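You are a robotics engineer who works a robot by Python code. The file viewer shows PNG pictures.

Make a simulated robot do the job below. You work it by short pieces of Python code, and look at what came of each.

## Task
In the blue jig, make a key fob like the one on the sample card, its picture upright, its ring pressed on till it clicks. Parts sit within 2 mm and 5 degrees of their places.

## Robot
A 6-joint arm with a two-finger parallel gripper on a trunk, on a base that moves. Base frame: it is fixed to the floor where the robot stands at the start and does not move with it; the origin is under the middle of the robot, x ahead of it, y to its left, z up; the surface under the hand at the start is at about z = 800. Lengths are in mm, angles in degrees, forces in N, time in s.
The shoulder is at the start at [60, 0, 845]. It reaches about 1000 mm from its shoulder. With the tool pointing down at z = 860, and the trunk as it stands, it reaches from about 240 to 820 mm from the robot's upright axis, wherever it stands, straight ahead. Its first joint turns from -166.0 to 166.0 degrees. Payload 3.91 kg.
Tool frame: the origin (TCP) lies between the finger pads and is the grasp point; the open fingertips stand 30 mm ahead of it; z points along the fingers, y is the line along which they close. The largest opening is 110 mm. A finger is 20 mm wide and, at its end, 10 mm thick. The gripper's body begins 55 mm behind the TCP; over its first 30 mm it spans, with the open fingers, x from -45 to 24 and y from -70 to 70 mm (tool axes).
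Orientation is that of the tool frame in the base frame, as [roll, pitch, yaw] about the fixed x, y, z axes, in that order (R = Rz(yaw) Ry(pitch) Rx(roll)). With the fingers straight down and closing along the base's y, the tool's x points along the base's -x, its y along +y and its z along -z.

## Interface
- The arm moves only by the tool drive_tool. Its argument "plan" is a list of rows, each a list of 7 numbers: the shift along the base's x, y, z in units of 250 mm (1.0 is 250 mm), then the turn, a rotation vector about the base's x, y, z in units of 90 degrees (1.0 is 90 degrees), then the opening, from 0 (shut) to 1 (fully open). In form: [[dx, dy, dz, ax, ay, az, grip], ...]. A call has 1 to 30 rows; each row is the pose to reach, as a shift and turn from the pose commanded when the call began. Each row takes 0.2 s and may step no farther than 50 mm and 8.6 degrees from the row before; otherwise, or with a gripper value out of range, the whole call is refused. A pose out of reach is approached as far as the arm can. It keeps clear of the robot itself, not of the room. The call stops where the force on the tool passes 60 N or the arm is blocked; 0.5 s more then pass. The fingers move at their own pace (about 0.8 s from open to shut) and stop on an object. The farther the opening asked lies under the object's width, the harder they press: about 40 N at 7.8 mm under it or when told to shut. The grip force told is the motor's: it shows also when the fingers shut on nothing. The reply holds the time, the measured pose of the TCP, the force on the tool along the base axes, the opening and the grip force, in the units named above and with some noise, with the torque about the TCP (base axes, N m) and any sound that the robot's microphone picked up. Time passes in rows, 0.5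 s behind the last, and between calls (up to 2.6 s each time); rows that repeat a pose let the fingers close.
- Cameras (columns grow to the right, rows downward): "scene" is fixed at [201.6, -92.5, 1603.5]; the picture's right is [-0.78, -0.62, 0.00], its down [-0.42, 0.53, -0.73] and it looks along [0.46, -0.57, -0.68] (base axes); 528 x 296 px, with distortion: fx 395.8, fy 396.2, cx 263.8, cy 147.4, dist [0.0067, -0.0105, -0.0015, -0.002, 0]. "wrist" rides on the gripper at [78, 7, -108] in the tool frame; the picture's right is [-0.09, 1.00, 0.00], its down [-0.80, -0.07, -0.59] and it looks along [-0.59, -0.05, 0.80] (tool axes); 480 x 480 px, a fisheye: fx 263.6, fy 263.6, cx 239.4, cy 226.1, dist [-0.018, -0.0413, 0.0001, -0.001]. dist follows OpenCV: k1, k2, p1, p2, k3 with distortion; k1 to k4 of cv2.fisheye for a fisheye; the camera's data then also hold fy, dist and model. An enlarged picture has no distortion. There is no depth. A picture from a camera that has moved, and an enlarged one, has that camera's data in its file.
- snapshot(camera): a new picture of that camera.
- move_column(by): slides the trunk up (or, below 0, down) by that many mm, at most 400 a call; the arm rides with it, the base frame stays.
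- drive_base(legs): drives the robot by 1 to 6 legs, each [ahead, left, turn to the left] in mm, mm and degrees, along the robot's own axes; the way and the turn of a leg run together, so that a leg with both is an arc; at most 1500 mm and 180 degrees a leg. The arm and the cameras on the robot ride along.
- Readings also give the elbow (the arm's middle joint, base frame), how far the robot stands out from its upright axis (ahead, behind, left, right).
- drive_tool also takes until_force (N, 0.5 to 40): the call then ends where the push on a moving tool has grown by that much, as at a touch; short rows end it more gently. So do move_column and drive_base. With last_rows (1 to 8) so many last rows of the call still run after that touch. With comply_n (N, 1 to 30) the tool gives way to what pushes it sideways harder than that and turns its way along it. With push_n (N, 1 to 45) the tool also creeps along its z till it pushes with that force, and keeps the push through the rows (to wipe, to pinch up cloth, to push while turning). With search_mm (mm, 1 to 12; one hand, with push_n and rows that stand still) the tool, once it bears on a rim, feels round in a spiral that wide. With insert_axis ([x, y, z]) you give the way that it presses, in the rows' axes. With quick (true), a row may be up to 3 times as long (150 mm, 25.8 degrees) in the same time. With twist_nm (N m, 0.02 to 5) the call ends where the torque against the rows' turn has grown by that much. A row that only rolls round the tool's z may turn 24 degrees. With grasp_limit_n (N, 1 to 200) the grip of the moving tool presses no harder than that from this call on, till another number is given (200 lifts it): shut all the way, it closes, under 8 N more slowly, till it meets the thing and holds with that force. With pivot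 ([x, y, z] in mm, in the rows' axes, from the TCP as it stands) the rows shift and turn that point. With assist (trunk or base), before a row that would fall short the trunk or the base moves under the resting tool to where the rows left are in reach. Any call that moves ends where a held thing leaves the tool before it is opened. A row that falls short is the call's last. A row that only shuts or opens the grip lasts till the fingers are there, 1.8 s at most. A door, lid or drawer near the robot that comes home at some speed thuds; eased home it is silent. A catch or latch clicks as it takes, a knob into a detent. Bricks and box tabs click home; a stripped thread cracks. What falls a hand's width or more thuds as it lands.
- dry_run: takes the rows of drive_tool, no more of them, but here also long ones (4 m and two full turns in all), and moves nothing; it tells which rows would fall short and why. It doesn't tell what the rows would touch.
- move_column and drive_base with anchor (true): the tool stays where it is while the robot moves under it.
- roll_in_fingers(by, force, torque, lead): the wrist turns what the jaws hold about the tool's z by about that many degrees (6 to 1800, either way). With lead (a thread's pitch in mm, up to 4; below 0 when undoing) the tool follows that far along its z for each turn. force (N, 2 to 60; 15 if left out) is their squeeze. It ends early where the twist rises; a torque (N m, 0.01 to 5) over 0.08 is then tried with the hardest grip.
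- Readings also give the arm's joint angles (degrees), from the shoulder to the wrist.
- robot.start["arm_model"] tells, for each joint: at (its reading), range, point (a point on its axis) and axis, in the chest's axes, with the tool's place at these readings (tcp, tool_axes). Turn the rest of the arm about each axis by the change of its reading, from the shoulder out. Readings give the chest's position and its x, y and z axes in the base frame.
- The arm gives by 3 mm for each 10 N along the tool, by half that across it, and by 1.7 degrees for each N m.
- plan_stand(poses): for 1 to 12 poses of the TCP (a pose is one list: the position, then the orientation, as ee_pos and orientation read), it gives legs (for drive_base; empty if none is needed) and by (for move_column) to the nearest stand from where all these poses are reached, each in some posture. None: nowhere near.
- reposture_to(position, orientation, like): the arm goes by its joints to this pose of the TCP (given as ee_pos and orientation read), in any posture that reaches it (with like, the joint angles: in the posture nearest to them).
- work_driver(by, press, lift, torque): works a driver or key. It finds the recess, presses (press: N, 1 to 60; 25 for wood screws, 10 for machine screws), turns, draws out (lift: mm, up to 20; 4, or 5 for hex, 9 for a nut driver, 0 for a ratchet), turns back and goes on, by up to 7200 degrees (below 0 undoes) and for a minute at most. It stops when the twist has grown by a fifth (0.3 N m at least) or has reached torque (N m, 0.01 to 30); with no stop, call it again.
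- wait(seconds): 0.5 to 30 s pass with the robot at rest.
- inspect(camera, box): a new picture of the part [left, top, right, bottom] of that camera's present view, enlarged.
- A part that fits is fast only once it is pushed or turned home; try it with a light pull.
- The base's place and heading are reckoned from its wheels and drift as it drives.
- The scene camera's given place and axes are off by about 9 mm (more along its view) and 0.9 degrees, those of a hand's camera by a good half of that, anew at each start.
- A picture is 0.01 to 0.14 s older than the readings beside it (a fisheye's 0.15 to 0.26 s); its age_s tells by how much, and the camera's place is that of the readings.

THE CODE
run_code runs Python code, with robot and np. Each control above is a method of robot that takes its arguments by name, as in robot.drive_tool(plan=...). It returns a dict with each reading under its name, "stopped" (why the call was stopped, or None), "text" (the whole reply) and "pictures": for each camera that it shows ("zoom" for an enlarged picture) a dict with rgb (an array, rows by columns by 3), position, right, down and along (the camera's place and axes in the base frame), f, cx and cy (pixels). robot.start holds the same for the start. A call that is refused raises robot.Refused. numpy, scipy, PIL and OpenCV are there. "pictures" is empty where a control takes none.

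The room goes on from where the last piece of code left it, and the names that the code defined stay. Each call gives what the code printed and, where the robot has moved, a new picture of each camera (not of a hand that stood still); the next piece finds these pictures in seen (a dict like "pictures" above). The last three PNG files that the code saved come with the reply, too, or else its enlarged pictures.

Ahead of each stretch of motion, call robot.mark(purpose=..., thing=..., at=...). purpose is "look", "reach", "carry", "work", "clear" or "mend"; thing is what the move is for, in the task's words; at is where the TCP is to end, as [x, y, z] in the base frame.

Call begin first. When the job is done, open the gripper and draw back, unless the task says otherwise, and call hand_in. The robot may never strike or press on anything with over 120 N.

Request:
begin()

```text
The code runs in /workdir/runs/start0.
time_s: 0.0
ee_pos: [475.3, -126.9, 1097.1]
orientation: [179.9, -0.1, -180.0]
ft_force: [0.2, -1.1, 0.4]
wrist_torque: [-0.01, 0.01, -0.03]
width: 110.1
gripper_force: 0.1
joint angles: [8.5, 15.5, 0.0, 61.9, 0.0, 102.6, -8.5]
elbow: [126.5, -10.1, 1271.4]
trunk travel left (down, up): [-260.0, 280.0]
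robot x, y, heading: [-1.1, 3.2, 0.2]
stands out: [526.0, 280.0, 280.0, 280.0]
chest position: [1.0, -0.2, 844.5]
chest axes: [[1.0, 0.0, -0.0006], [0.0, 1.0, 0.0003], [0.0006, -0.0003, 1.0]]
at 0 s; pictures: scene, wrist
```

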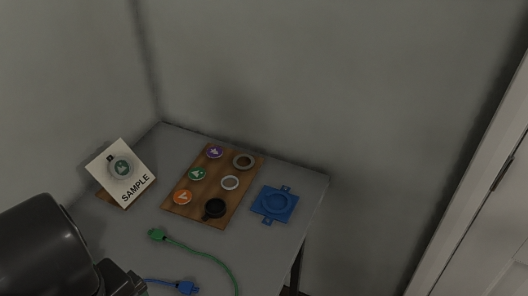

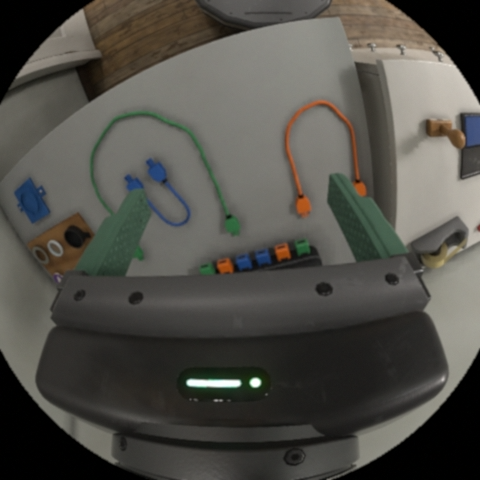

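```python
print(robot.start.keys())
for k,v in robot.start['pictures'].items():
    print(k,{a:(b if a!='rgb' else b.shape) for a,b in v.items()})
print(robot.start['arm_model'])
from PIL import Image
zs=[]
for i,b in enumerate([[80,130,165,215],[160,135,270,235],[240,175,310,235]]):
    r=robot.inspect(camera='scene',box=b)
    p=r['pictures']['zoom']; zs.append(p)
    print({a:(b if a!='rgb' else b.shape) for a,b in p.items()})
```

```text
dict_keys(['stopped', 'text', 'time_s', 'ee_pos', 'orientation', 'ft_force', 'wrist_torque', 'width', 'gripper_force', 'joint angles', 'elbow', 'trunk travel left (down, up)', 'robot x, y, heading', 'stands out', 'chest position', 'chest axes', 'pictures', 'arm_model'])
scene {'position': array([ 201.6,  -92.5, 1603.5]), 'right': array([-0.7819, -0.6234,  0.    ]), 'down': array([-0.4229,  0.5305, -0.7346]), 'along': array([ 0.4579, -0.5744, -0.6785]), 'f': 395.8, 'cx': 263.8, 'cy': 147.4, 'fy': 396.2, 'dist': array([ 0.0067, -0.0105, -0.0015, -0.002 ,  0.    ]), 'model': 'radial', 'age_s': 0.044, 'rgb': (296, 528, 3)}
wrist {'position': array([ 398.2, -120.2, 1204.8]), 'right': array([ 8.90e-02,  9.96e-01, -5.00e-04]), 'down': array([ 0.8011, -0.0714,  0.5943]), 'along': array([ 0.5919, -0.0533, -0.8042]), 'f': 263.6, 'cx': 239.4, 'cy': 226.1, 'fy': 263.6, 'dist': array([-0.018 , -0.0413,  0.0001, -0.001 ]), 'model': 'fisheye', 'age_s': 0.238, 'rgb': (480, 480, 3)}
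{'at': [8.49, 15.53, 0.0, 61.87, 0.0, 102.6, -8.49], 'range': [[-164.0, 164.0], [-84.0, 118.0], [0.0, 0.0], [2.0, 152.0], [-164.0, 164.0], [-115.0, 115.0], [-172.0, 172.0]], 'point': [[59.6, 0.2, -179.8], [59.5, 0.2, 0.2], [93.5, -4.8, 124.5], [125.4, -9.5, 427.9], [247.4, -27.8, 404.3], [474.0, -127.4, 457.9], [474.1, -127.4, 387.9]], 'axis': [[0.0006, -0.0003, -1.0], [0.1477, 0.989, -0.0002], [0.0, 0.0, 0.0], [0.1477, 0.989, -0.0002], [0.9651, -0.1441, 0.2189], [0.1477, 0.989, -0.0003], [0.0007, -0.0004, -1.0]], 'slides': [False, False, False, False, False, False, False], 'tcp': [474.2, -127.5, 252.9], 'tool_axes': [[-1.0, 0.0, -0.0007], [0.0, 1.0, -0.0004], [0.0007, -0.0004, -1.0]]}
{'position': array([ 201.6,  -92.5, 1603.5]), 'right': array([-0.7819, -0.6234,  0.    ]), 'down': array([-0.4229,  0.5305, -0.7346]), 'along': array([ 0.4579, -0.5744, -0.6785]), 'f': 1381.7, 'cx': 755.8, 'cy': 60.4, 'age_s': 0.044, 'rgb': (296, 528, 3)}
{'position': array([ 201.6,  -92.5, 1603.5]), 'right': array([-0.7819, -0.6234,  0.    ]), 'down': array([-0.4229,  0.5305, -0.7346]), 'along': array([ 0.4579, -0.5744, -0.6785]), 'f': 1172.5, 'cx': 408.1, 'cy': 36.6, 'age_s': 0.044, 'rgb': (296, 528, 3)}
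{'position': array([ 201.6,  -92.5, 1603.5]), 'right': array([-0.7819, -0.6234,  0.    ]), 'down': array([-0.4229,  0.5305, -0.7346]), 'along': array([ 0.4579, -0.5744, -0.6785]), 'f': 1953.6, 'cx': 208.4, 'cy': -136.4, 'age_s': 0.044, 'rgb': (296, 528, 3)}
at 0 s; pictures: 002_zoom.png, 003_zoom.png, 004_zoom.png
```

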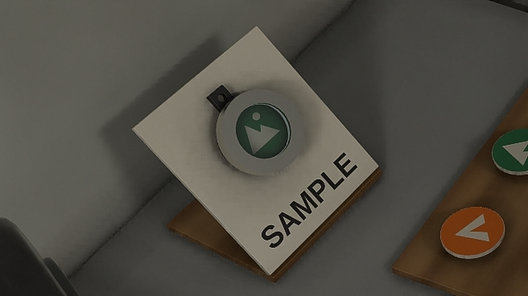

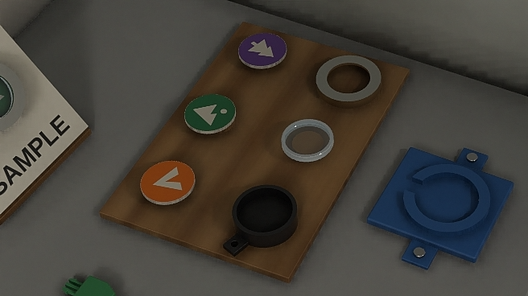

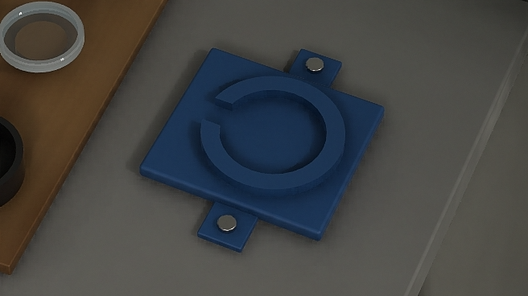

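```python
import cv2
def zoom(cam,box,name=None,scale=2,gain=1.0):
    r=robot.inspect(camera=cam,box=box)
    p=r['pictures']['zoom']
    if name:
        im=np.clip(p['rgb'].astype(float)*gain,0,255).astype(np.uint8)
        im=cv2.resize(im,None,fx=scale,fy=scale,interpolation=cv2.INTER_CUBIC)
        Image.fromarray(im).save(name)
    return p
zS=zoom('scene',[98,145,144,190],'a.png',2,1.7)
zT1=zoom('scene',[190,170,256,225],'b.png',2,2)
zT2=zoom('scene',[180,140,260,190],'c.png',2,1.7)
for z in (zS,zT1,zT2): print(z['f'],z['cx'],z['cy'])
```

```text
2608.3 1202.4 15.4
2129.9 483.0 -121.5
2344.9 523.2 43.8
at 0 s; pictures: a.png, b.png, c.png
```

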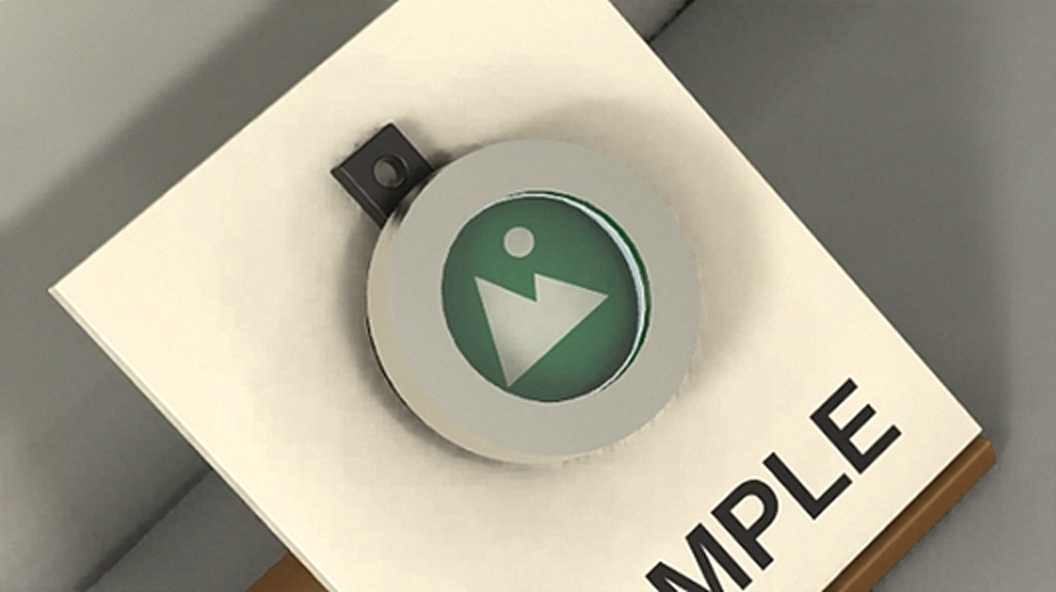

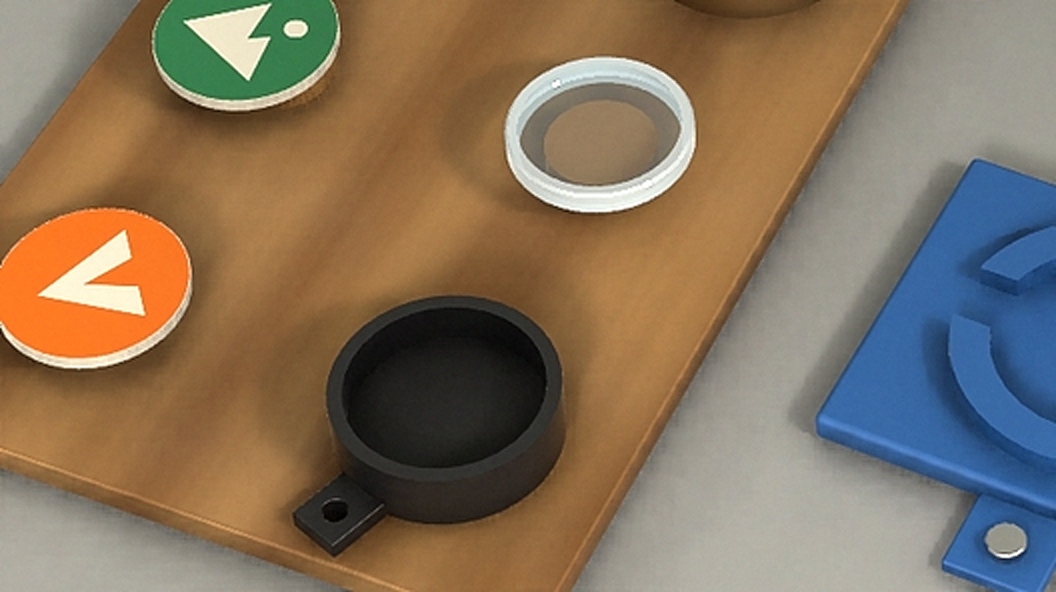

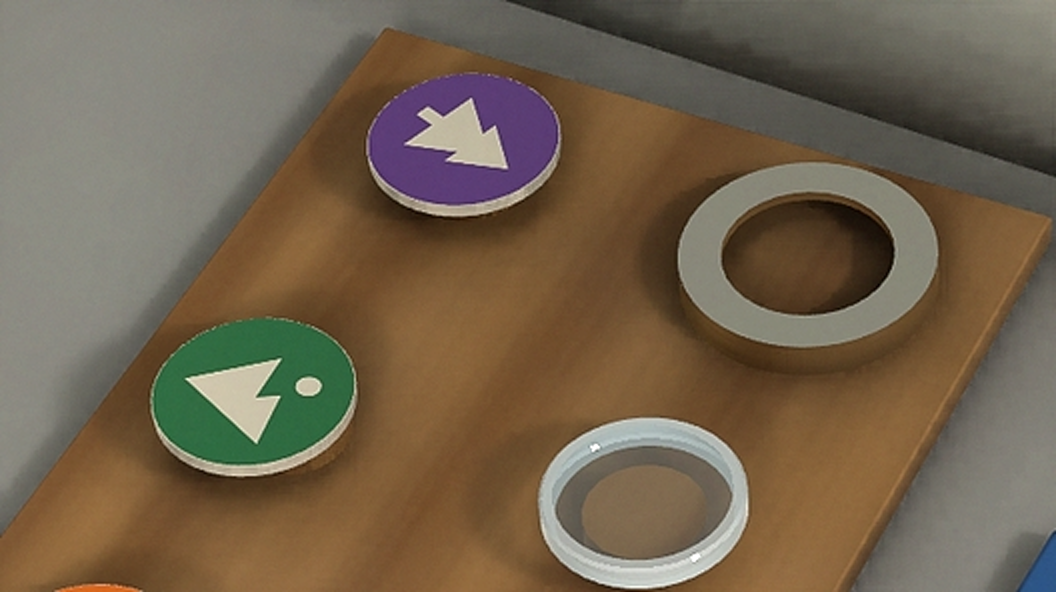

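```python
def ray(p,u,v):
    if p.get('model')=='fisheye':
        K=np.array([[p['f'],0,p['cx']],[0,p['fy'],p['cy']],[0,0,1.]])
        x,y=cv2.fisheye.undistortPoints(np.array([[[u,v]]],float),K,np.array(p['dist'],float))[0,0]
    elif p.get('model')=='radial':
        K=np.array([[p['f'],0,p['cx']],[0,p['fy'],p['cy']],[0,0,1.]])
        x,y=cv2.undistortPoints(np.array([[[u,v]]],float),K,np.array(p['dist'],float))[0,0]
    else:
        x=(u-p['cx'])/p['f'];y=(v-p['cy'])/p['f']
    d=x*p['right']+y*p['down']+p['along']
    return d/np.linalg.norm(d)
def hit(p,u,v,z):
    d=ray(p,u,v);return p['position']+d*(z-p['position'][2])/d[2]
def proj(p,P):
    P=np.atleast_2d(np.array(P,float))-p['position']
    C=np.stack([P@p['right'],P@p['down'],P@p['along']],1)
    if p.get('model')=='fisheye':
        K=np.array([[p['f'],0,p['cx']],[0,p['fy'],p['cy']],[0,0,1.]])
        return cv2.fisheye.projectPoints(C[None],np.zeros(3),np.zeros(3),K,np.array(p['dist'],float))[0][0]
    if p.get('model')=='radial':
        K=np.array([[p['f'],0,p['cx']],[0,p['fy'],p['cy']],[0,0,1.]])
        return cv2.projectPoints(C,np.zeros(3),np.zeros(3),K,np.array(p['dist'],float))[0][:,0]
    return np.stack([p['cx']+p['f']*C[:,0]/C[:,2],p['cy']+p['f']*C[:,1]/C[:,2]],1)
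np.set_printoptions(precision=2,suppress=True)
print('case',hit(zT1,445/2,388/2,822),'lens',hit(zT1,600/2,126/2,826),'green',hit(zT2,254/2,390/2,826),'ring',hit(zT2,808/2,254/2,818))
print('jig',hit(zs[2],273,132,815))
print('card',hit(zs[0],273,281,800),hit(zs[0],383,175,800))
for u,v in [(162,121),(331,176),(278,295)]: print('table',hit(robot.start['pictures']['scene'],u,v,800))
w1=zoom('wrist',[5,170,65,230],'a.png',2,1.5)
w2=zoom('wrist',[20,205,100,285],'b.png',2,1.5)
for z in (w1,w2): print({a:(b if a!='rgb' else b.shape) for a,b in z.items()})
```

```text
case [ 688.86 -508.97  822.  ] lens [ 713.32 -590.01  826.  ] green [ 804.37 -558.29  826.  ] ring [ 739.68 -676.57  818.  ]
jig [ 579.9  -620.71  815.  ]
card [ 871.63 -367.01  800.  ] [ 890.31 -486.08  800.  ]
table [1077.76 -666.24  800.  ]
table [ 524.97 -797.6   800.  ]
table [ 430.97 -429.18  800.  ]
{'position': array([ 398.2, -120.2, 1204.8]), 'right': array([ 0.09,  1.  , -0.  ]), 'down': array([ 0.8 , -0.07,  0.59]), 'along': array([ 0.59, -0.05, -0.8 ]), 'f': 786.8, 'cx': 1106.8, 'cy': 363.5, 'age_s': 0.238, 'rgb': (480, 480, 3)}
{'position': array([ 398.2, -120.2, 1204.8]), 'right': array([ 0.09,  1.  , -0.  ]), 'down': array([ 0.8 , -0.07,  0.59]), 'along': array([ 0.59, -0.05, -0.8 ]), 'f': 769.1, 'cx': 935.0, 'cy': 157.7, 'age_s': 0.238, 'rgb': (480, 480, 3)}
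at 0 s; pictures: a.png, b.png
```

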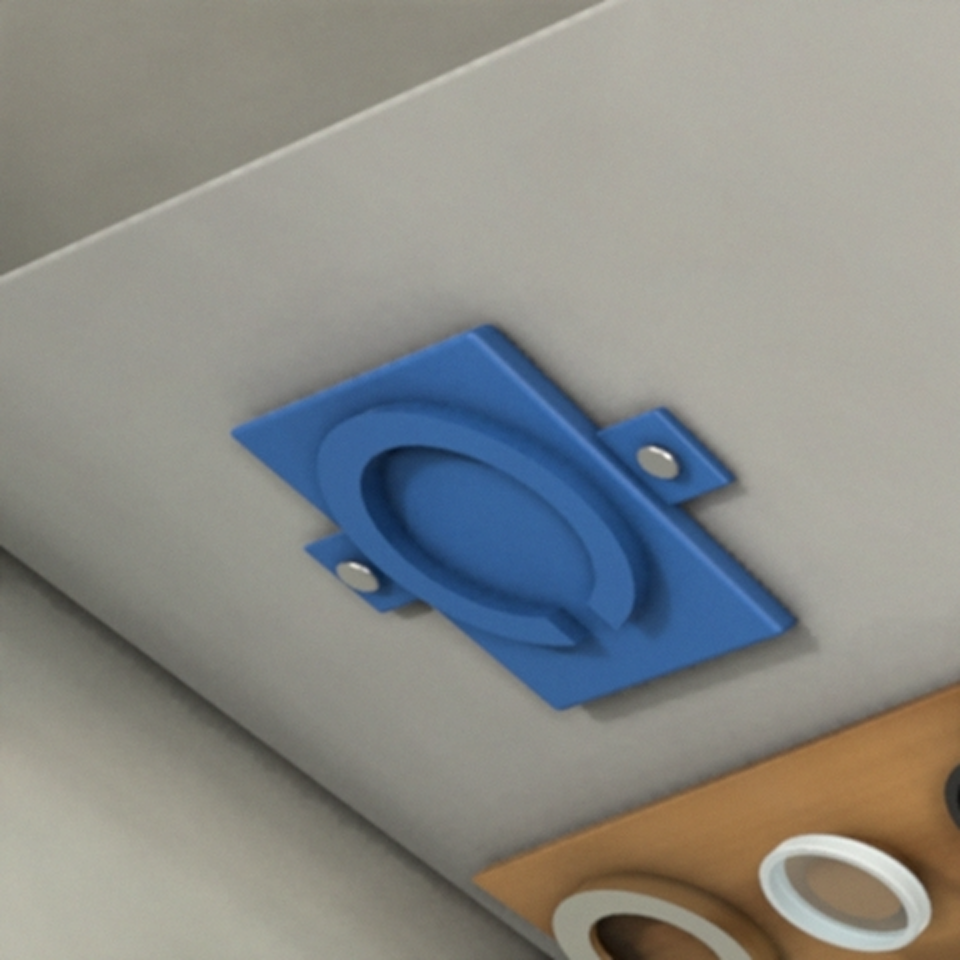

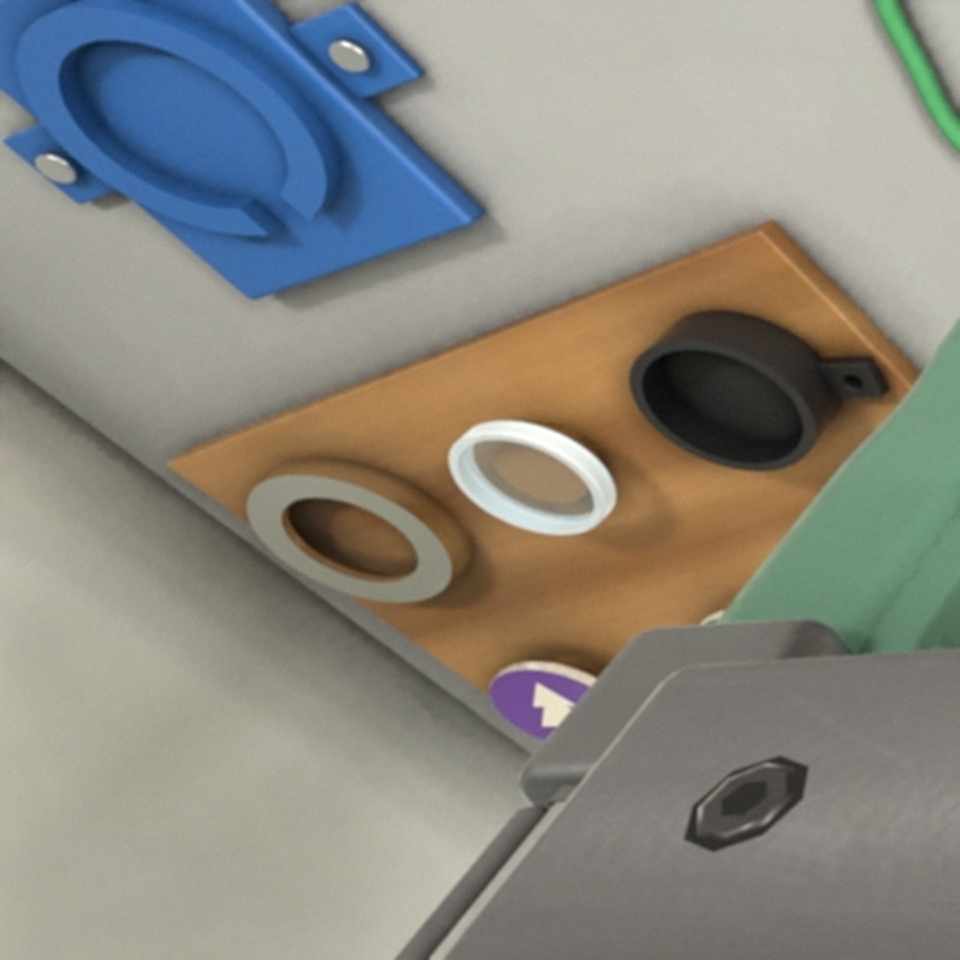

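```python
w3=zoom('wrist',[20,10,200,150],'a.png',2,1.5)
w4=zoom('wrist',[170,0,370,100],'b.png',2,1.5)
s5=zoom('scene',[200,130,528,296],'c.png',2,2)
for z in (w3,w4,s5): print({a:(b if a!='rgb' else b.shape) for a,b in z.items()})
```

```text
{'position': array([ 398.2, -120.2, 1204.8]), 'right': array([ 0.09,  1.  , -0.  ]), 'down': array([ 0.8 , -0.07,  0.59]), 'along': array([ 0.59, -0.05, -0.8 ]), 'f': 241.3, 'cx': 517.2, 'cy': 517.2, 'age_s': 0.238, 'rgb': (480, 480, 3)}
{'position': array([ 398.2, -120.2, 1204.8]), 'right': array([ 0.09,  1.  , -0.  ]), 'down': array([ 0.8 , -0.07,  0.59]), 'along': array([ 0.59, -0.05, -0.8 ]), 'f': 361.9, 'cx': 146.4, 'cy': 623.4, 'age_s': 0.238, 'rgb': (480, 480, 3)}
{'position': array([ 201.6,  -92.5, 1603.5]), 'right': array([-0.78, -0.62,  0.  ]), 'down': array([-0.42,  0.53, -0.73]), 'along': array([ 0.46, -0.57, -0.68]), 'f': 634.5, 'cx': 102.1, 'cy': 55.9, 'age_s': 0.044, 'rgb': (296, 528, 3)}
at 0 s; pictures: a.png, b.png, c.png
```

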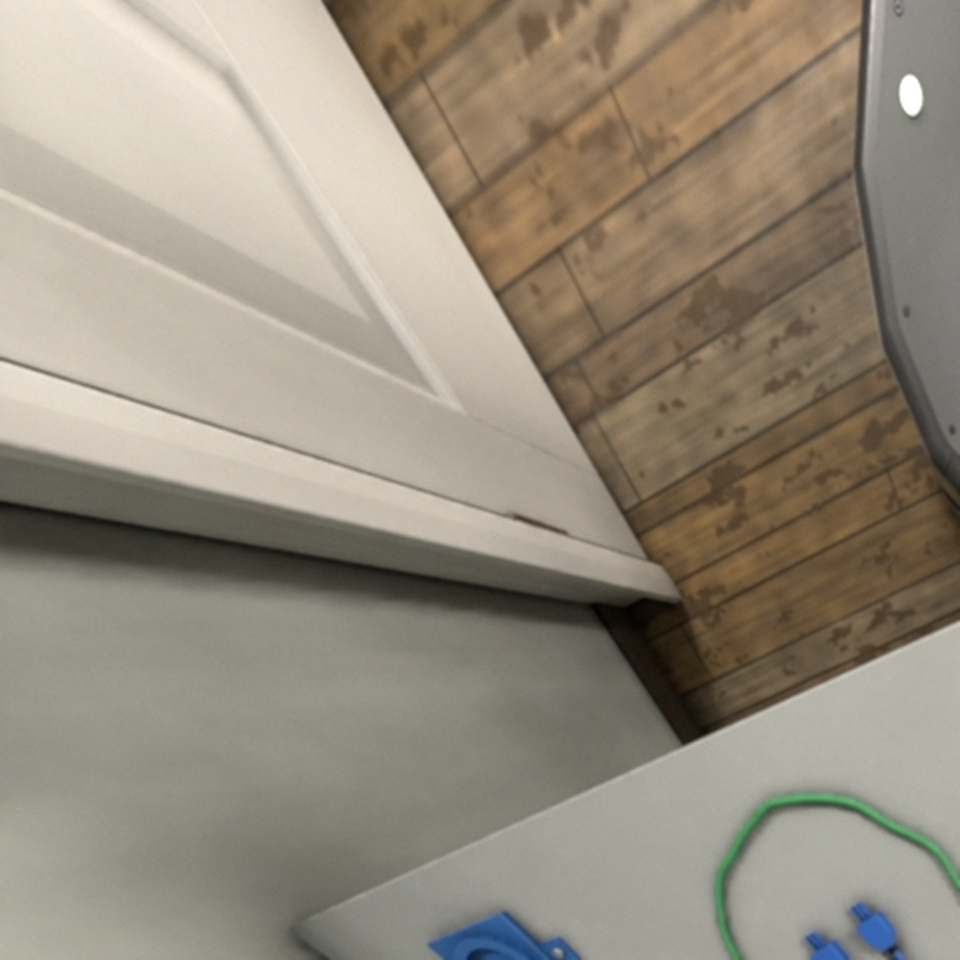

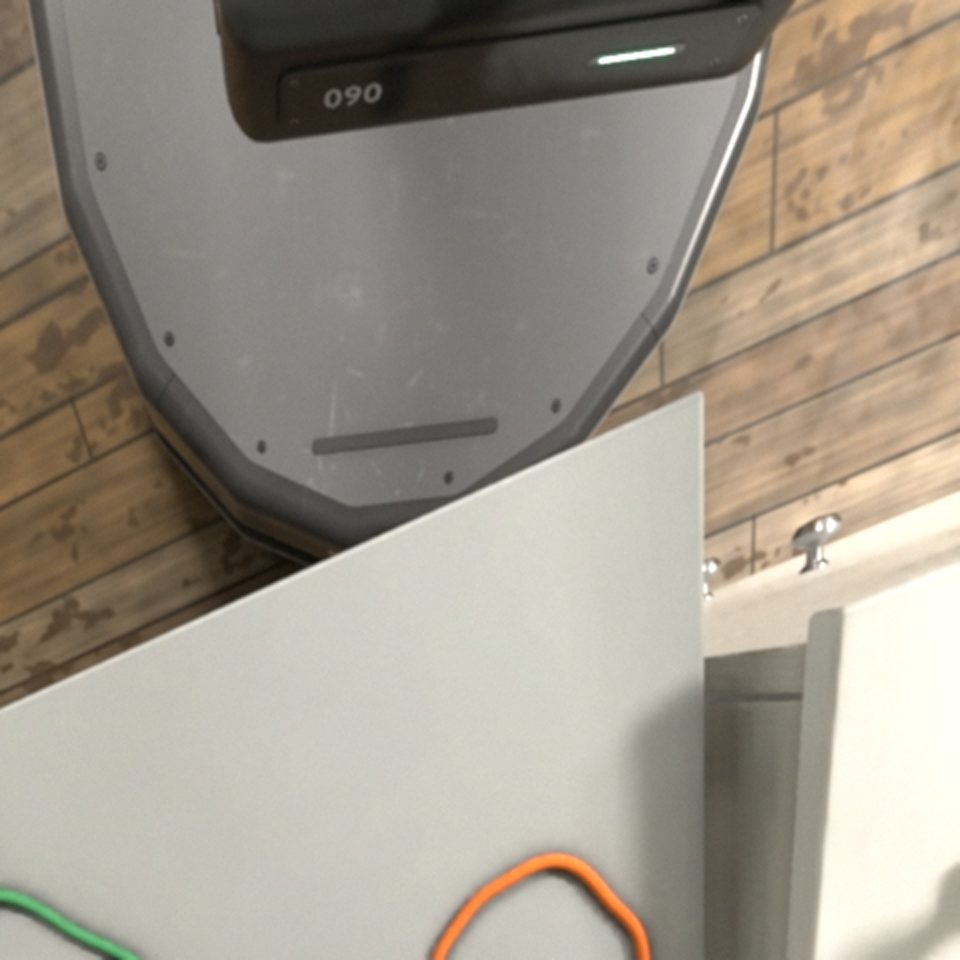

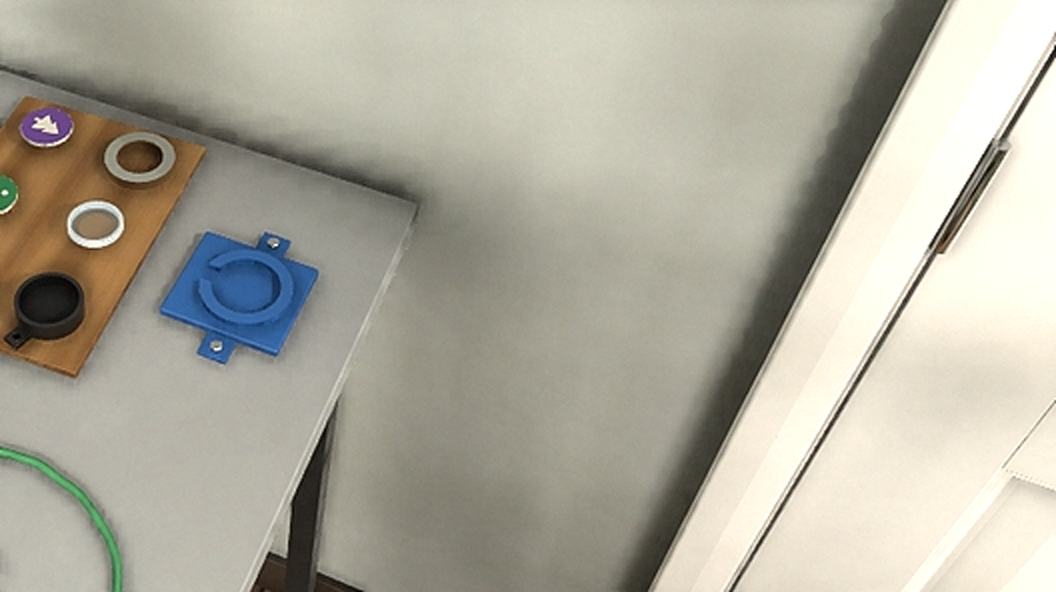

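```python
def tri(obs):
    A=np.zeros((3,3));b=np.zeros(3)
    for p,u,v in obs:
        d=ray(p,u,v);M=np.eye(3)-np.outer(d,d);A+=M;b+=M@p['position']
    X=np.linalg.solve(A,b)
    res=[np.linalg.norm(np.cross(X-p['position'],ray(p,u,v))) for p,u,v in obs]
    return X,np.array(res)
print('screwL',tri([(zs[2],226.5,222.5),(w1,657/2,463/2)]))
print('screwR',tri([(zs[2],315,64),(w1,357/2,578/2)]))
print('case',tri([(zT1,445/2,388/2),(w2,723/2,404/2)]))
print('ring',tri([(zT2,808/2,254/2),(w2,350/2,539/2)]))
print('lens',tri([(zT1,600/2,126/2),(w2,528/2,483/2)]))
for n,(u,v,z) in dict(case=(723,404,826),ring=(350,539,820),lens=(528,483,826),jig=(172,122,815)).items(): print(n,hit(w2,u/2,v/2,z))
print('table edge',hit(w3,296/2,924/2,800),hit(w3,958/2,624/2,800),hit(w4,0,711/2,800),hit(w4,702/2,393/2,800))
print('door',hit(w3,325/2,0,0),hit(w3,648/2,560/2,0),hit(w3,682/2,602/2,0),hit(w3,705/2,735/2,0))
print('tab case',hit(zT1,335/2,511/2,812),hit(zT1,295/2,515/2,812),hit(zT1,332/2,545/2,812))
print('jig corners',[hit(zs[2],u,v,810) for u,v in [(211,48),(384,107),(320,232),(139,166)]])
print('green', [hit(zT2,u/2,v/2,826) for u,v in [(186,378),(257,444),(281,358),(280,396),(309,386)]])
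print('card top',hit(zs[0],132,129,880),hit(zs[0],257,27,880))
```

```text
screwL (array([ 556.39, -554.19,  824.1 ]), array([2.33, 2.33]))
screwR (array([ 584.17, -665.93,  821.92]), array([2.66, 2.66]))
case (array([ 672.03, -498.13,  842.17]), array([3.71, 3.71]))
ring (array([ 724.73, -664.99,  833.01]), array([3.98, 3.98]))
lens (array([ 700.14, -581.18,  839.47]), array([3.72, 3.72]))
case [ 679.58 -514.02  826.  ]
ring [ 731.01 -682.34  820.  ]
lens [ 706.54 -596.92  826.  ]
jig [ 572.57 -627.79  815.  ]
table edge [ 515.61 -792.82  800.  ] [ 366.22 -166.65  800.  ] [ 386.12 -251.46  800.  ] [316.79  39.52 800.  ]
door [-330.26 -911.5     0.  ] [ 166.57 -797.75   -0.  ] [ 226.13 -766.29    0.  ] [ 433.3  -827.97    0.  ]
tab case [ 689.96 -472.48  812.  ] [ 696.34 -465.94  812.  ] [ 683.7 -465.2  812. ]
jig corners [array([ 644.  , -649.72,  810.  ]), array([ 546.74, -674.04,  810.  ]), array([ 525.48, -587.79,  810.  ]), array([ 622.5, -563.4,  810. ])]
green [array([ 819.27, -551.25,  826.  ]), array([ 791.74, -546.88,  826.  ]), array([ 806.82, -569.31,  826.  ]), array([ 798.38, -560.66,  826.  ]), array([ 795.45, -567.02,  826.  ])]
card top [1000.93 -362.29  880.  ] [1023.26 -489.07  880.  ]
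at 0 s; pictures: none, as the robot has not moved
```

```python
robot.mark(purpose='reach',thing='key fob case on the tray',at=[558,-539,1097])
r=robot.drive_base(legs=[[83,-412,0]])
print(r['text'])
```

```text
time_s: 2.8
ee_pos: [559.5, -539.7, 1096.4]
orientation: [179.9, -0.2, 179.9]
ft_force: [0.1, -0.5, -0.6]
wrist_torque: [0.0, 0.01, 0.01]
width: 110.1
gripper_force: 0.1
joint angles: [8.5, 15.5, 0.0, 61.8, 0.0, 102.7, -8.5]
elbow: [209.4, -418.2, 1274.0]
trunk travel left (down, up): [-260.0, 280.0]
robot x, y, heading: [84.9, -414.3, -0.2]
stands out: [526.0, 280.0, 280.0, 280.0]
chest position: [83.6, -410.1, 845.9]
chest axes: [[1.0, -0.001, -0.0006], [0.001, 1.0, 0.0003], [0.0006, -0.0003, 1.0]]
at 3 s; pictures: scene, wrist
```

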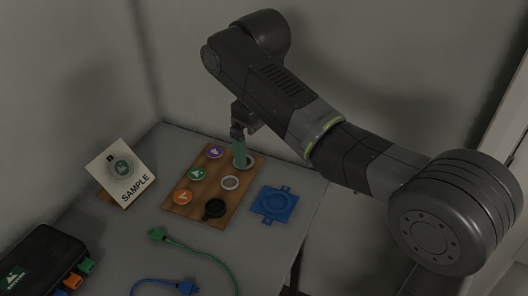

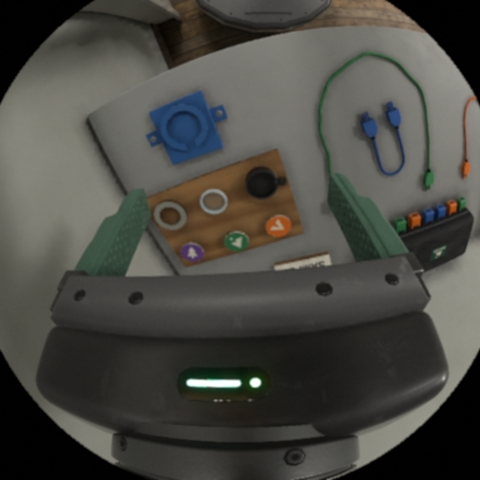

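```python
np.set_printoptions(precision=4,suppress=True)
for i in range(4):
    r=robot.snapshot(camera='wrist'); p=r['pictures']['wrist']
    print([k for k in r.keys()] if i==0 else '', p['position'],p['right'],p['along'])
V={}
V['A_jig']=zoom('wrist',[140,82,232,174],'a.png',2,1.6)
V['A_case']=zoom('wrist',[225,148,305,243],'b.png',2,1.8)
V['A_ring']=zoom('wrist',[148,175,255,270],'c.png',2,1.6)
for k in V: print(k,V[k]['position'],V[k]['f'])
```

```text
['stopped', 'text', 'taken', 'pictures'] [ 480.8 -530.5 1205.2] [0.0906 0.9959 0.0005] [ 0.5918 -0.0534 -0.8043]
 [ 480.8 -530.5 1205.2] [0.0906 0.9959 0.0005] [ 0.5918 -0.0534 -0.8043]
 [ 480.8 -530.5 1205.2] [0.0906 0.9959 0.0005] [ 0.5918 -0.0534 -0.8043]
 [ 480.8 -530.5 1205.2] [0.0906 0.9959 0.0005] [ 0.5918 -0.0534 -0.8043]
A_jig [ 480.8 -530.5 1205.2] 1045.6
A_case [ 480.8 -530.5 1205.2] 1266.7
A_ring [ 480.8 -530.5 1205.2] 1121.9
at 3 s; pictures: a.png, b.png, c.png
```

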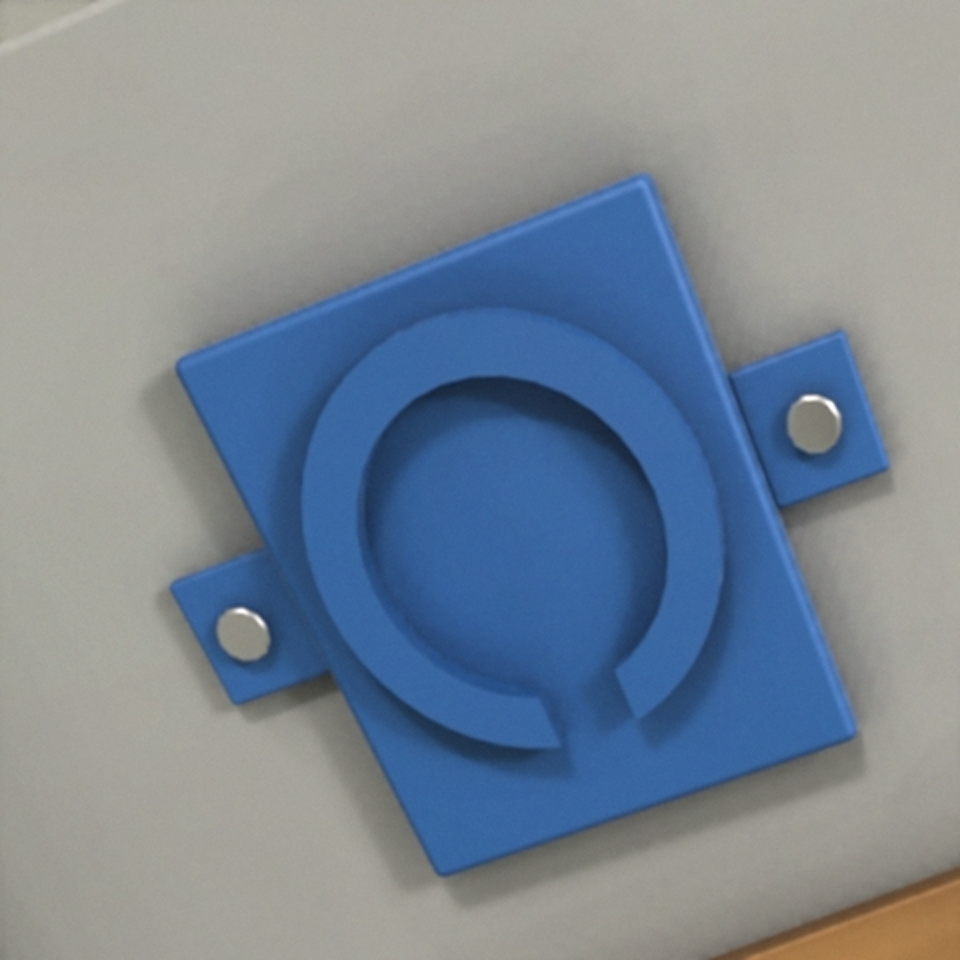

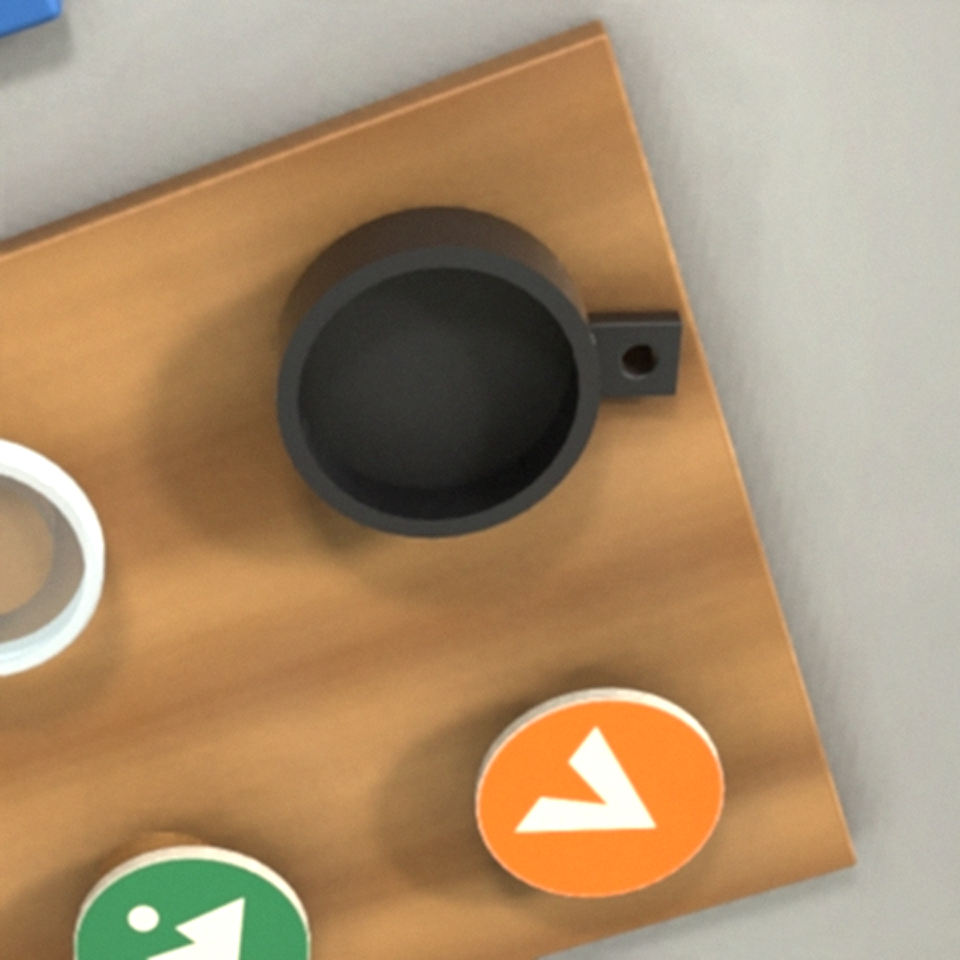

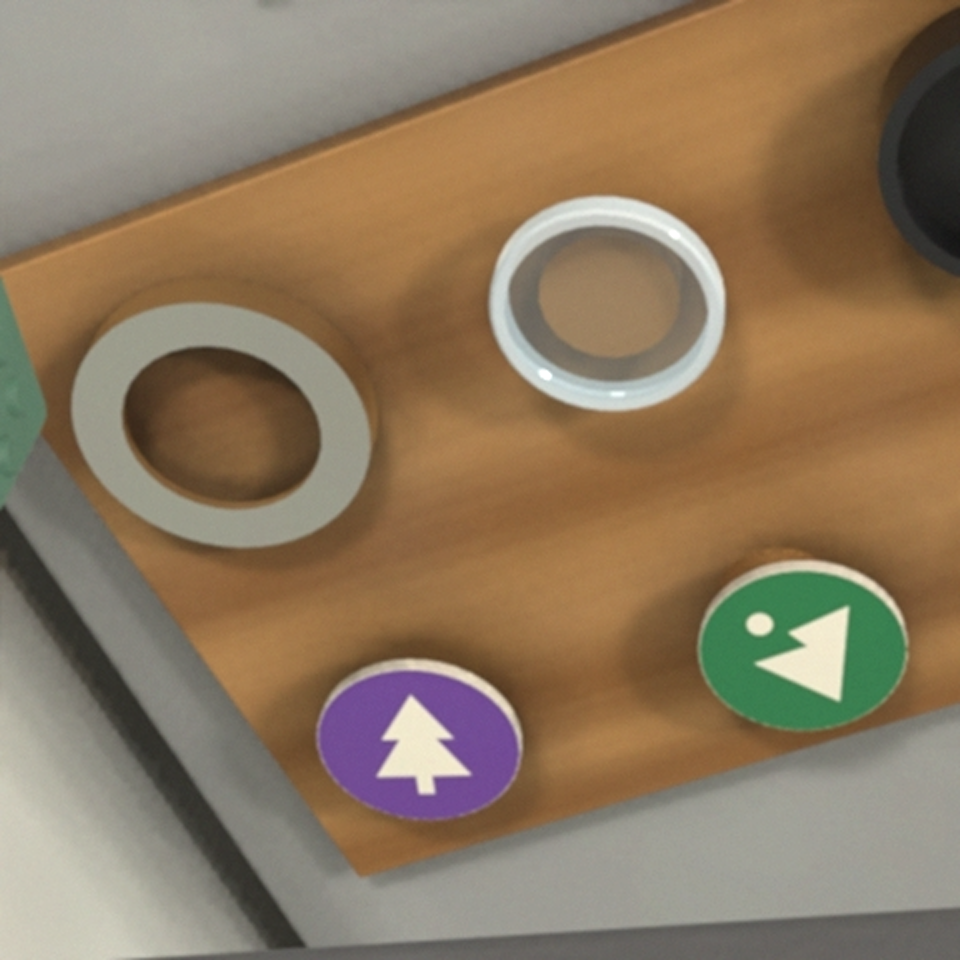

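```python
print(seen['wrist']['position'],seen['wrist']['right'],seen['wrist']['along'])
V['A_fL']=zoom('wrist',[100,175,170,245],'a.png',2,1.8)
V['A_fR']=zoom('wrist',[312,160,382,230],'b.png',2,1.8)
sz=zoom('scene',[190,0,300,180],'c.png',2,2.2)
for k in ['A_fL','A_fR']: print(k,V[k]['f'],V[k]['cx'],V[k]['cy'])
np.set_printoptions(precision=2,suppress=True)
print('case',hit(V['A_case'],438/2,392/2,826),'tab',hit(V['A_case'],639/2,360/2,812))
print('jig',hit(V['A_jig'],513/2,538/2,815))
print('screwL',tri([(V['A_jig'],814/2,423/2),(w1,657/2,463/2)]))
print('screwR',tri([(V['A_jig'],242/2,634/2),(w1,357/2,578/2)]))
print('case',tri([(V['A_case'],438/2,392/2),(w2,723/2,404/2)]))
print('ring',tri([(V['A_ring'],221/2,426/2),(w2,350/2,539/2)]))
```

```text
[ 480.8 -530.5 1205.2] [0.0906 0.9959 0.0005] [ 0.5918 -0.0534 -0.8043]
A_fL 1452.2 872.1 341.4
A_fR 1403.6 -397.7 431.6
case [ 680.34 -511.61  826.  ] tab [ 684.73 -476.37  812.  ]
jig [ 574.06 -623.57  815.  ]
screwL (array([ 560.08, -567.82,  810.88]), array([0.75, 0.75]))
screwR (array([ 586.41, -678.03,  812.19]), array([0.51, 0.51]))
case (array([ 678.55, -511.83,  828.27]), array([0.54, 0.54]))
ring (array([ 728.28, -677.62,  823.26]), array([0.07, 0.07]))
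at 3 s; pictures: a.png, b.png, c.png
```

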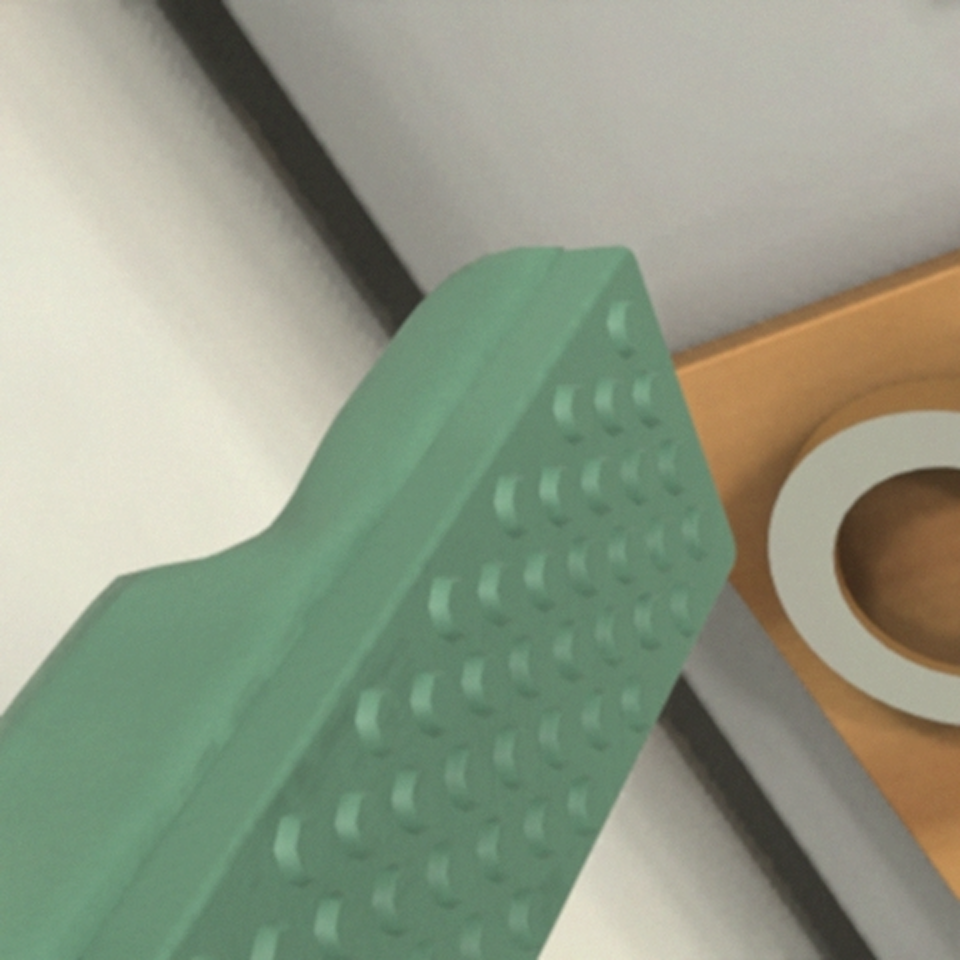

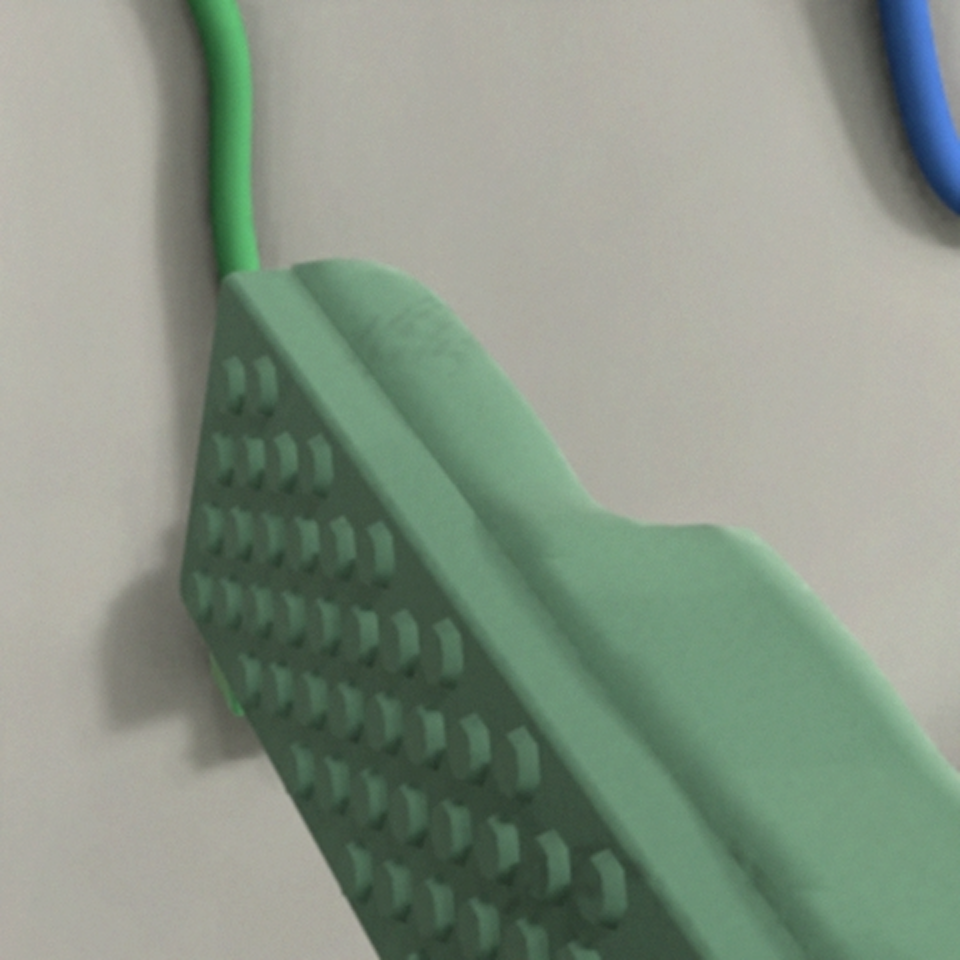

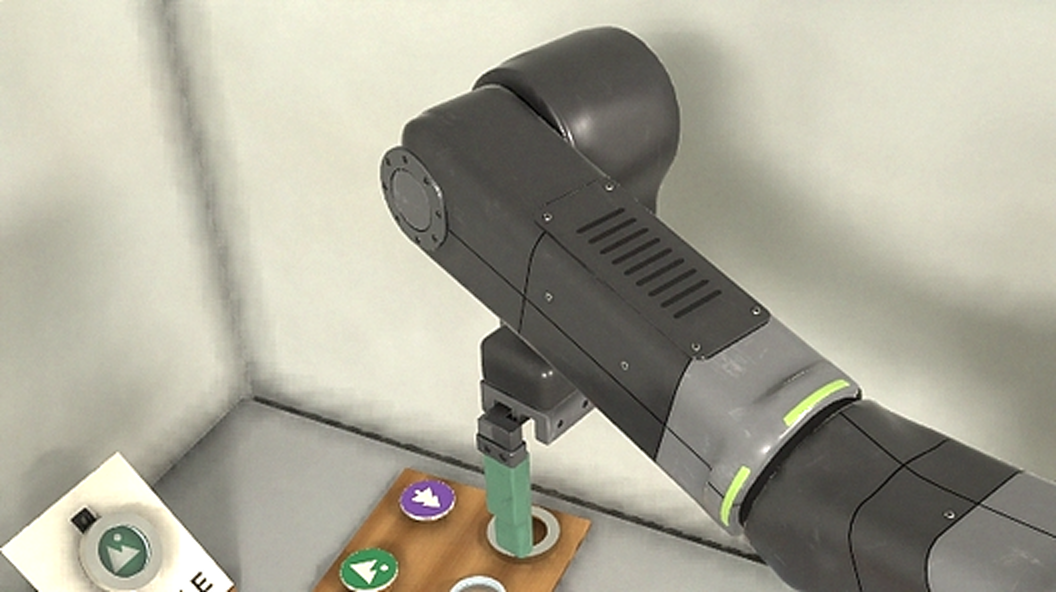

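```python
from scipy.spatial.transform import Rotation as Rot
from scipy.optimize import least_squares
from scipy import ndimage as ndi
from scipy.interpolate import PchipInterpolator
R0=np.diag([-1.,1,-1])
def camR(p):
    M=np.stack([p['right'],p['down'],p['along']],1);U,_,Vt=np.linalg.svd(M);return U@Vt
Rm=R0.T@camR(robot.start['pictures']['wrist']); tm=np.array([78.,7,-108])
def toolpose(p):
    Rt=camR(p)@Rm.T; return p['position']-Rt@tm,Rt
def psi_of(Rt):
    return Rot.from_matrix(Rt@R0.T).as_euler('ZYX',degrees=True)
def toolcam(p,d=np.zeros(6)):
    q=dict(p);R=Rot.from_rotvec(np.radians(d[3:])).as_matrix()@Rm
    q['position']=tm+d[:3];q['right'],q['down'],q['along']=R.T;return q
def worldcam(p,d=np.zeros(6)):
    t,Rt=toolpose(p);q=toolcam(p,d)
    q['position']=t+Rt@q['position']
    for k in('right','down','along'):q[k]=Rt@q[k]
    return q
for k,u,v in [('A_fL',633,247),('A_fL',738,556),('A_fR',224,273),('A_fR',179,593)]:
    print(k,hit(toolcam(V[k]),(u-.5)/2,(v-.5)/2,30))
t,Rt=toolpose(seen['wrist']);print(t,psi_of(Rt))
def relrow(P,psi,g,t,psi0):
    return list((np.array(P)-t)/250)+[0,0,(psi-psi0)/90,g]
rows=[relrow(P,ps,1,t,0) for P,ps in [((679,-512,900),-45),((679,-512,846),-45),((574,-623,880),-117),((574,-623,846),-117),((796,-560,880),-117),((796,-560,850),-117),((574,-623,860),-4),((705,-595,850),-30),((728,-678,845),-76),((574,-623,850),-76)]]
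print(robot.dry_run(plan=rows)['text'])
```

```text
A_fL [ 10.42 -58.47  30.  ]
A_fL [ -9.43 -58.73  30.  ]
A_fR [10.35 54.99 30.  ]
A_fR [-9.37 54.9  30.  ]
[ 558.79 -537.51 1097.19] [-0.09 -0.    0.06]
every row is in reach
at 3 s; pictures: scene, wrist
```

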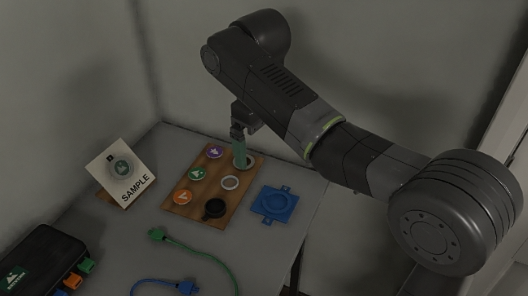

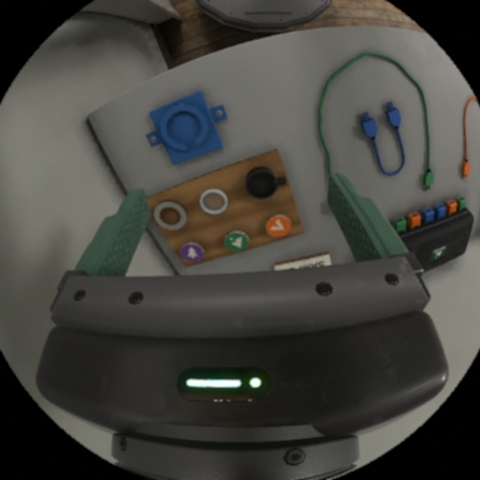

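```python
LOG=[]
class S: pass
st=S(); st.P=t.copy(); st.psi=float(psi_of(Rt)[0]); st.g=110.   # commanded pose as I track it
def path_rows(wps,vmax=36.,wmax=7.8,nmin=3,hold=0):
    pts=np.array([list(st.P)+[st.psi,st.g]]+[list(w) for w in wps],float)
    seg=np.maximum(np.linalg.norm(np.diff(pts[:,:3],axis=0),axis=1)/vmax,np.abs(np.diff(pts[:,3]))/wmax)
    seg=np.maximum(seg,1e-3)**0.75
    s=np.r_[0,np.cumsum(seg)];s/=s[-1]
    f=PchipInterpolator(s,pts,axis=0)
    for n in range(nmin,31):
        tau=np.linspace(0,1,n+1);a=0.25
        u=np.where(tau<a,tau**2/(2*a*(1-a)),np.where(tau>1-a,1-(1-tau)**2/(2*a*(1-a)),(tau-a/2)/(1-a)))
        Q=f(u);D=np.diff(Q,axis=0)
        if np.linalg.norm(D[:,:3],axis=1).max()<=vmax and np.abs(D[:,3]).max()<=wmax: break
    Q=list(Q[1:])+[Q[-1]]*hold
    return [relrow(q[:3],q[3],float(np.clip(q[4]/110,0,1)),st.P,st.psi) for q in Q],Q[-1]
def report(r):
    p=r['pictures'].get('wrist') if r.get('pictures') else None
    if p is None: p=robot.snapshot(camera='wrist')['pictures']['wrist']
    t,Rt=toolpose(p); st.meas=t; st.measR=Rt
    LOG.append((r,p))
    print('t',r['time_s'],'stop',r['stopped'],'| cmd',st.P,round(st.psi,2),'| cam-derived',t,psi_of(Rt),'| ee',r['ee_pos'],r['orientation'])
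    print('   F',r['ft_force'],'T',r['wrist_torque'],'w',r['width'],'gf',r['gripper_force'],'J',r['joint angles'],'chest',r['chest position'])
    known={'stopped','text','time_s','ee_pos','orientation','ft_force','wrist_torque','width','gripper_force','joint angles','elbow','trunk travel left (down, up)','robot x, y, heading','stands out','chest position','chest axes','pictures'}
    ex={k:v for k,v in r.items() if k not in known}
    if ex: print('   extra',ex)
def go(wps,vmax=36.,wmax=7.8,nmin=3,hold=0,**kw):
    rows,q=path_rows(wps,vmax,wmax,nmin,hold)
    r=robot.drive_tool(plan=[[float(x) for x in w] for w in rows],**kw)
    st.P=np.array(q[:3]);st.psi=float(q[3]);st.g=float(q[4])
    report(r)
    if r['stopped']:
        print(r['text']); st.P=st.meas.copy()
    return r
robot.mark(purpose='reach',thing='key fob case on the tray',at=[679,-511,847])
r=go([(679,-511,905,-45,76)],vmax=40)
```

```text
t 5.4 stop None | cmd [ 679. -511.  905.] -45.0 | cam-derived [ 677.87 -511.86  905.88] [-44.97   0.29   0.25] | ee [678.2, -512.3, 905.7] [179.9, -0.2, 135.1]
   F [-1.4, 0.1, -0.3] T [-0.01, -0.01, 0.03] w 77.0 gf 0.1 J [4.0, 33.6, 0.0, 67.6, 0.3, 78.8, 40.9] chest [84.0, -410.0, 845.9]
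   extra {"joints allow a turn about the tool's z of": [130.0, -210.0]}
at 5 s; pictures: scene, wrist
```

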